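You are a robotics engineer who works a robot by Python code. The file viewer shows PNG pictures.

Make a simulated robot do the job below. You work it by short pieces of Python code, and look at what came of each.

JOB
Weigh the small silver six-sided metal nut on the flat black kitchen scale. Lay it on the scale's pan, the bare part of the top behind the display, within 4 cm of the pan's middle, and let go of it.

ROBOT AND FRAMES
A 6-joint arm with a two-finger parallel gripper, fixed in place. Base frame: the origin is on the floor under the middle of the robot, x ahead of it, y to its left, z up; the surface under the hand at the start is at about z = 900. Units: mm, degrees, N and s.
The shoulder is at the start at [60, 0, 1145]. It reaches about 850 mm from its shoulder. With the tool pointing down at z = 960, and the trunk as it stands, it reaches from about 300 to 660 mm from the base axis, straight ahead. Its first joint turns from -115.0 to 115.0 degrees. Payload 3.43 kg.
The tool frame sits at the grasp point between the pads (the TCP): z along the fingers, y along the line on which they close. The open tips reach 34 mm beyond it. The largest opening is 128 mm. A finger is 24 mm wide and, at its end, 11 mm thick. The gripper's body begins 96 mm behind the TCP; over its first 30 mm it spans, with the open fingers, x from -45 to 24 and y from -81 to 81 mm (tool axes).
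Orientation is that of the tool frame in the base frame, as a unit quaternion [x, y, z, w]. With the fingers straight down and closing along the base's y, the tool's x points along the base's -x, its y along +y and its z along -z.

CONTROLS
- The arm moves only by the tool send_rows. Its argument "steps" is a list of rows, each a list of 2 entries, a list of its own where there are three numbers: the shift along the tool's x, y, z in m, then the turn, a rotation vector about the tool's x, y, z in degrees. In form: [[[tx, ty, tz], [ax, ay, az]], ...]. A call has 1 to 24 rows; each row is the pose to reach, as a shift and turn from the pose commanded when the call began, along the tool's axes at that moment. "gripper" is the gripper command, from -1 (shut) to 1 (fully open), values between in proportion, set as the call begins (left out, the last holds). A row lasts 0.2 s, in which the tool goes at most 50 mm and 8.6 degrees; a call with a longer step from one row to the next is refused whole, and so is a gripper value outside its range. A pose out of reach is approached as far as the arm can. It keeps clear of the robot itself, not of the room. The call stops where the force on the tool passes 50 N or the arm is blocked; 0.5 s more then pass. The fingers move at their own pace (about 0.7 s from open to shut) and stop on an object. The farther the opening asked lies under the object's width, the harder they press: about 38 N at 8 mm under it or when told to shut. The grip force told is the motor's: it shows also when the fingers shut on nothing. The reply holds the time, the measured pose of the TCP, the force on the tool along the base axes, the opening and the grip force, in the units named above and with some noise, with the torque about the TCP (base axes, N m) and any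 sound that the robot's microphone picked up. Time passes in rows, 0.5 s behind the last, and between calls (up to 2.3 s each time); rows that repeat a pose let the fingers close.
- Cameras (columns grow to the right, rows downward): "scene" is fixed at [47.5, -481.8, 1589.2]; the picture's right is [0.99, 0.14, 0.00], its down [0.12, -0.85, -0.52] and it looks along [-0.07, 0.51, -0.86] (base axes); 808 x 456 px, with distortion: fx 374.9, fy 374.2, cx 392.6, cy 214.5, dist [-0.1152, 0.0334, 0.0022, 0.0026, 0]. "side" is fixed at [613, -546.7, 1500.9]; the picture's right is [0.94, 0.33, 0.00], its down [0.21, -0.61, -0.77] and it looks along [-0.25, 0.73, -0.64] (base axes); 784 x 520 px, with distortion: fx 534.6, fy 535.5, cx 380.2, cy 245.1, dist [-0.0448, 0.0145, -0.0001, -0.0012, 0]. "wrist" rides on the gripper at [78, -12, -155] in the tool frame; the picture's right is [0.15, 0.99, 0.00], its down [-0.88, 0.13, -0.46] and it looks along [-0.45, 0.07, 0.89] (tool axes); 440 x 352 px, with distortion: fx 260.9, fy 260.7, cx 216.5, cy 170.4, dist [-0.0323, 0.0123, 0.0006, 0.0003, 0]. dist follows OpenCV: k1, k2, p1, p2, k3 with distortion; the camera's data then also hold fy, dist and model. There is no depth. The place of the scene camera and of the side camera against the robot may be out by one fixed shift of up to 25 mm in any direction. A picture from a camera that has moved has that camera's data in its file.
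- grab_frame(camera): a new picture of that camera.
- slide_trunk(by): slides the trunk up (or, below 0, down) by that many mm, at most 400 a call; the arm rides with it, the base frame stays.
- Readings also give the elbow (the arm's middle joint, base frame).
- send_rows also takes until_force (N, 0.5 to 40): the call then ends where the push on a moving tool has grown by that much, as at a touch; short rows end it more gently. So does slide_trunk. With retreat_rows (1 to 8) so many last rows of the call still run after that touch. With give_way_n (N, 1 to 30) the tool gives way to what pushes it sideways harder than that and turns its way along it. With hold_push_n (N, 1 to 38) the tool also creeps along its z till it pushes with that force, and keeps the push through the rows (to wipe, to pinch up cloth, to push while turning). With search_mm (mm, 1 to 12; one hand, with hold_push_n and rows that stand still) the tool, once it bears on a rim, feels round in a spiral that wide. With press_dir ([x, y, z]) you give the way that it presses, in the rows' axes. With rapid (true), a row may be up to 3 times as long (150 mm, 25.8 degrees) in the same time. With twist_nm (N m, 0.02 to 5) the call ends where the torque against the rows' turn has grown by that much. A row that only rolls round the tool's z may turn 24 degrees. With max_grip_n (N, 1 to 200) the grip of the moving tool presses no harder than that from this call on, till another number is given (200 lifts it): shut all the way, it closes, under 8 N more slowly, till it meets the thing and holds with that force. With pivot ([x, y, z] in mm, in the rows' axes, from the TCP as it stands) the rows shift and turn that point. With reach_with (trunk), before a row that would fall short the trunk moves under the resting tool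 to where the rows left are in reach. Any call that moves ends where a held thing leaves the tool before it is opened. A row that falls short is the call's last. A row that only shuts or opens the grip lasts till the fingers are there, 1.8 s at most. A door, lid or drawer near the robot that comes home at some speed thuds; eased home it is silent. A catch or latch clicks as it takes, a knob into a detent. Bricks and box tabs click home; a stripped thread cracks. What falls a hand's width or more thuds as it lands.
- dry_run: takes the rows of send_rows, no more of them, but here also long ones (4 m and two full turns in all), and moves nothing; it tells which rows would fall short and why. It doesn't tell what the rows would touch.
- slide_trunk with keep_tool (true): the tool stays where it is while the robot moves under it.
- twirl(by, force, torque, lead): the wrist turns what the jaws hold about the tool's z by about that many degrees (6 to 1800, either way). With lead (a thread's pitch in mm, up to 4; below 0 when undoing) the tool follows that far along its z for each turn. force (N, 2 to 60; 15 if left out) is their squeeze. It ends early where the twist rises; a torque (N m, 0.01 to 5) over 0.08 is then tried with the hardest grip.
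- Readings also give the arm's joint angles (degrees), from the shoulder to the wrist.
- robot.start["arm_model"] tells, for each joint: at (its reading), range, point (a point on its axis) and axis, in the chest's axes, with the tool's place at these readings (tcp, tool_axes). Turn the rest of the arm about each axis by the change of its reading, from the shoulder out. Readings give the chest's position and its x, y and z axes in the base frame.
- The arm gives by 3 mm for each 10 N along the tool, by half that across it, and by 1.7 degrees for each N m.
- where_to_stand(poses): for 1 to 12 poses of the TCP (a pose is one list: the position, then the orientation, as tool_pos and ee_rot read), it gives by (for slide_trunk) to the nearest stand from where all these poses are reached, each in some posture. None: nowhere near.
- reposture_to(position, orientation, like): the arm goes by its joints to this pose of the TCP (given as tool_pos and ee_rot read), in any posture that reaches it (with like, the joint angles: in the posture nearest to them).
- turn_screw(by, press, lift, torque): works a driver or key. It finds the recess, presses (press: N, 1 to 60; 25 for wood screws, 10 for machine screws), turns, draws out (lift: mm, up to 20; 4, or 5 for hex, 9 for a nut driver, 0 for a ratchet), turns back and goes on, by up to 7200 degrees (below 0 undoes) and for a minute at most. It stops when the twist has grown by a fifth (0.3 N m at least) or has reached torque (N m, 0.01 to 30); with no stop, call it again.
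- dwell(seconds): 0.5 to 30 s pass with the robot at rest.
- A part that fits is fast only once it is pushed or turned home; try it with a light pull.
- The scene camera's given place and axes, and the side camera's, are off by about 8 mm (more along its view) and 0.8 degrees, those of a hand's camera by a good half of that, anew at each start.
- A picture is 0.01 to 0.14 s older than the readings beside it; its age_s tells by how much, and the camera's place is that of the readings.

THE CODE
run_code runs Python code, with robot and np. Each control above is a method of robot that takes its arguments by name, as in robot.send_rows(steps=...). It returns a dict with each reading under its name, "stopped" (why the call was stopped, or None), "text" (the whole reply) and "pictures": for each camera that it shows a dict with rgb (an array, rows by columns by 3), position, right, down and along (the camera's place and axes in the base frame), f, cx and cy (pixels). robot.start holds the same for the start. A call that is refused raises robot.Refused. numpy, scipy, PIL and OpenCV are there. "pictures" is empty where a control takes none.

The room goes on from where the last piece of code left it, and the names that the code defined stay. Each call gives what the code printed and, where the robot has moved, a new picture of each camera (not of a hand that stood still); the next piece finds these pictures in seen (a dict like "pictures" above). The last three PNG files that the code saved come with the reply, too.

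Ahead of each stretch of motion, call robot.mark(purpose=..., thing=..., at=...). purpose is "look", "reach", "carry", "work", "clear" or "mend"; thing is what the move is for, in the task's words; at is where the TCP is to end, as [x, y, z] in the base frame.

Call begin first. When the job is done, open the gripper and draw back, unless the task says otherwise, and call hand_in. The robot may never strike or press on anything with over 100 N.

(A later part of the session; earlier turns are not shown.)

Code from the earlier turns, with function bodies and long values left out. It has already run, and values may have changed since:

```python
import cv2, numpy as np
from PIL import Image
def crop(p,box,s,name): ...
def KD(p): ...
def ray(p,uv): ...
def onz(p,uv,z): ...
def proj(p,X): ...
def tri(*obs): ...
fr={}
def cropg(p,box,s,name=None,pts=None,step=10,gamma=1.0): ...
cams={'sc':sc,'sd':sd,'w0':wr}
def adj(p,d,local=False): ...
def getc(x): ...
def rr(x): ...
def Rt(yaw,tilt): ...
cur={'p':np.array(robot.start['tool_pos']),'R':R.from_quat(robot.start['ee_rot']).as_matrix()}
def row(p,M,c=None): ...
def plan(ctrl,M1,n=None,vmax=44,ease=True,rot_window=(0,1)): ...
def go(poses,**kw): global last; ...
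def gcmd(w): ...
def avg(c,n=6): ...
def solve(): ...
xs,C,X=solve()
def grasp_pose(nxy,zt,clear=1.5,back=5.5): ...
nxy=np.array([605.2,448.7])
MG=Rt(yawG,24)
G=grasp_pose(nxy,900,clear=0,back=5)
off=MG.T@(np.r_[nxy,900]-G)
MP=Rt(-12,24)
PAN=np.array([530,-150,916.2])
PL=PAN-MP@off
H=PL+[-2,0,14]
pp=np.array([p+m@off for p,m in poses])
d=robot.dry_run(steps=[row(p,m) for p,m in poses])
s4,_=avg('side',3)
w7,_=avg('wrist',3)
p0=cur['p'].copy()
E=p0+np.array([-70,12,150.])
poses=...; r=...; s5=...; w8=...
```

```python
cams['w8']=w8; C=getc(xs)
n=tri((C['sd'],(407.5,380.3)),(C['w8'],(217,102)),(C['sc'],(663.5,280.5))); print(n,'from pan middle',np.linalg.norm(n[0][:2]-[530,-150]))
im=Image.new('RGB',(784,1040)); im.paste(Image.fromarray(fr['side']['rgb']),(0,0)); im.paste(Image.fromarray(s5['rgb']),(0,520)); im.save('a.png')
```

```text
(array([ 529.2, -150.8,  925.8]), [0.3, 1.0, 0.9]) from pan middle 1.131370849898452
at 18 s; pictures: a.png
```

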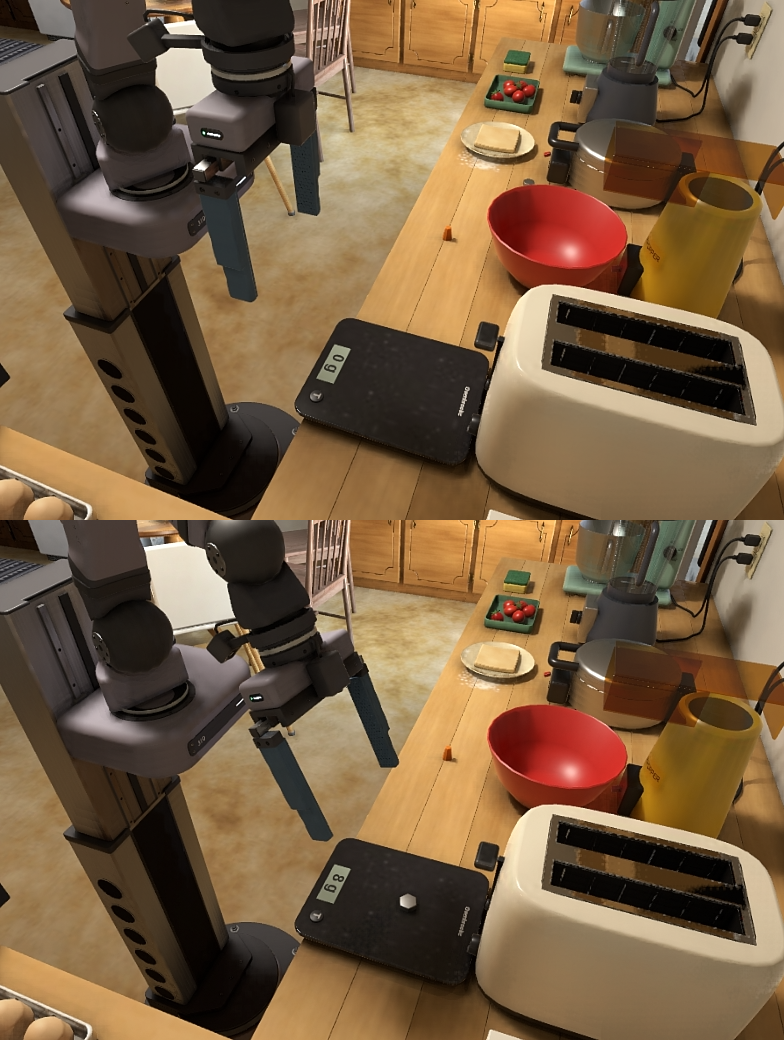

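Request:
hand_in()

```text
Handed in.
```

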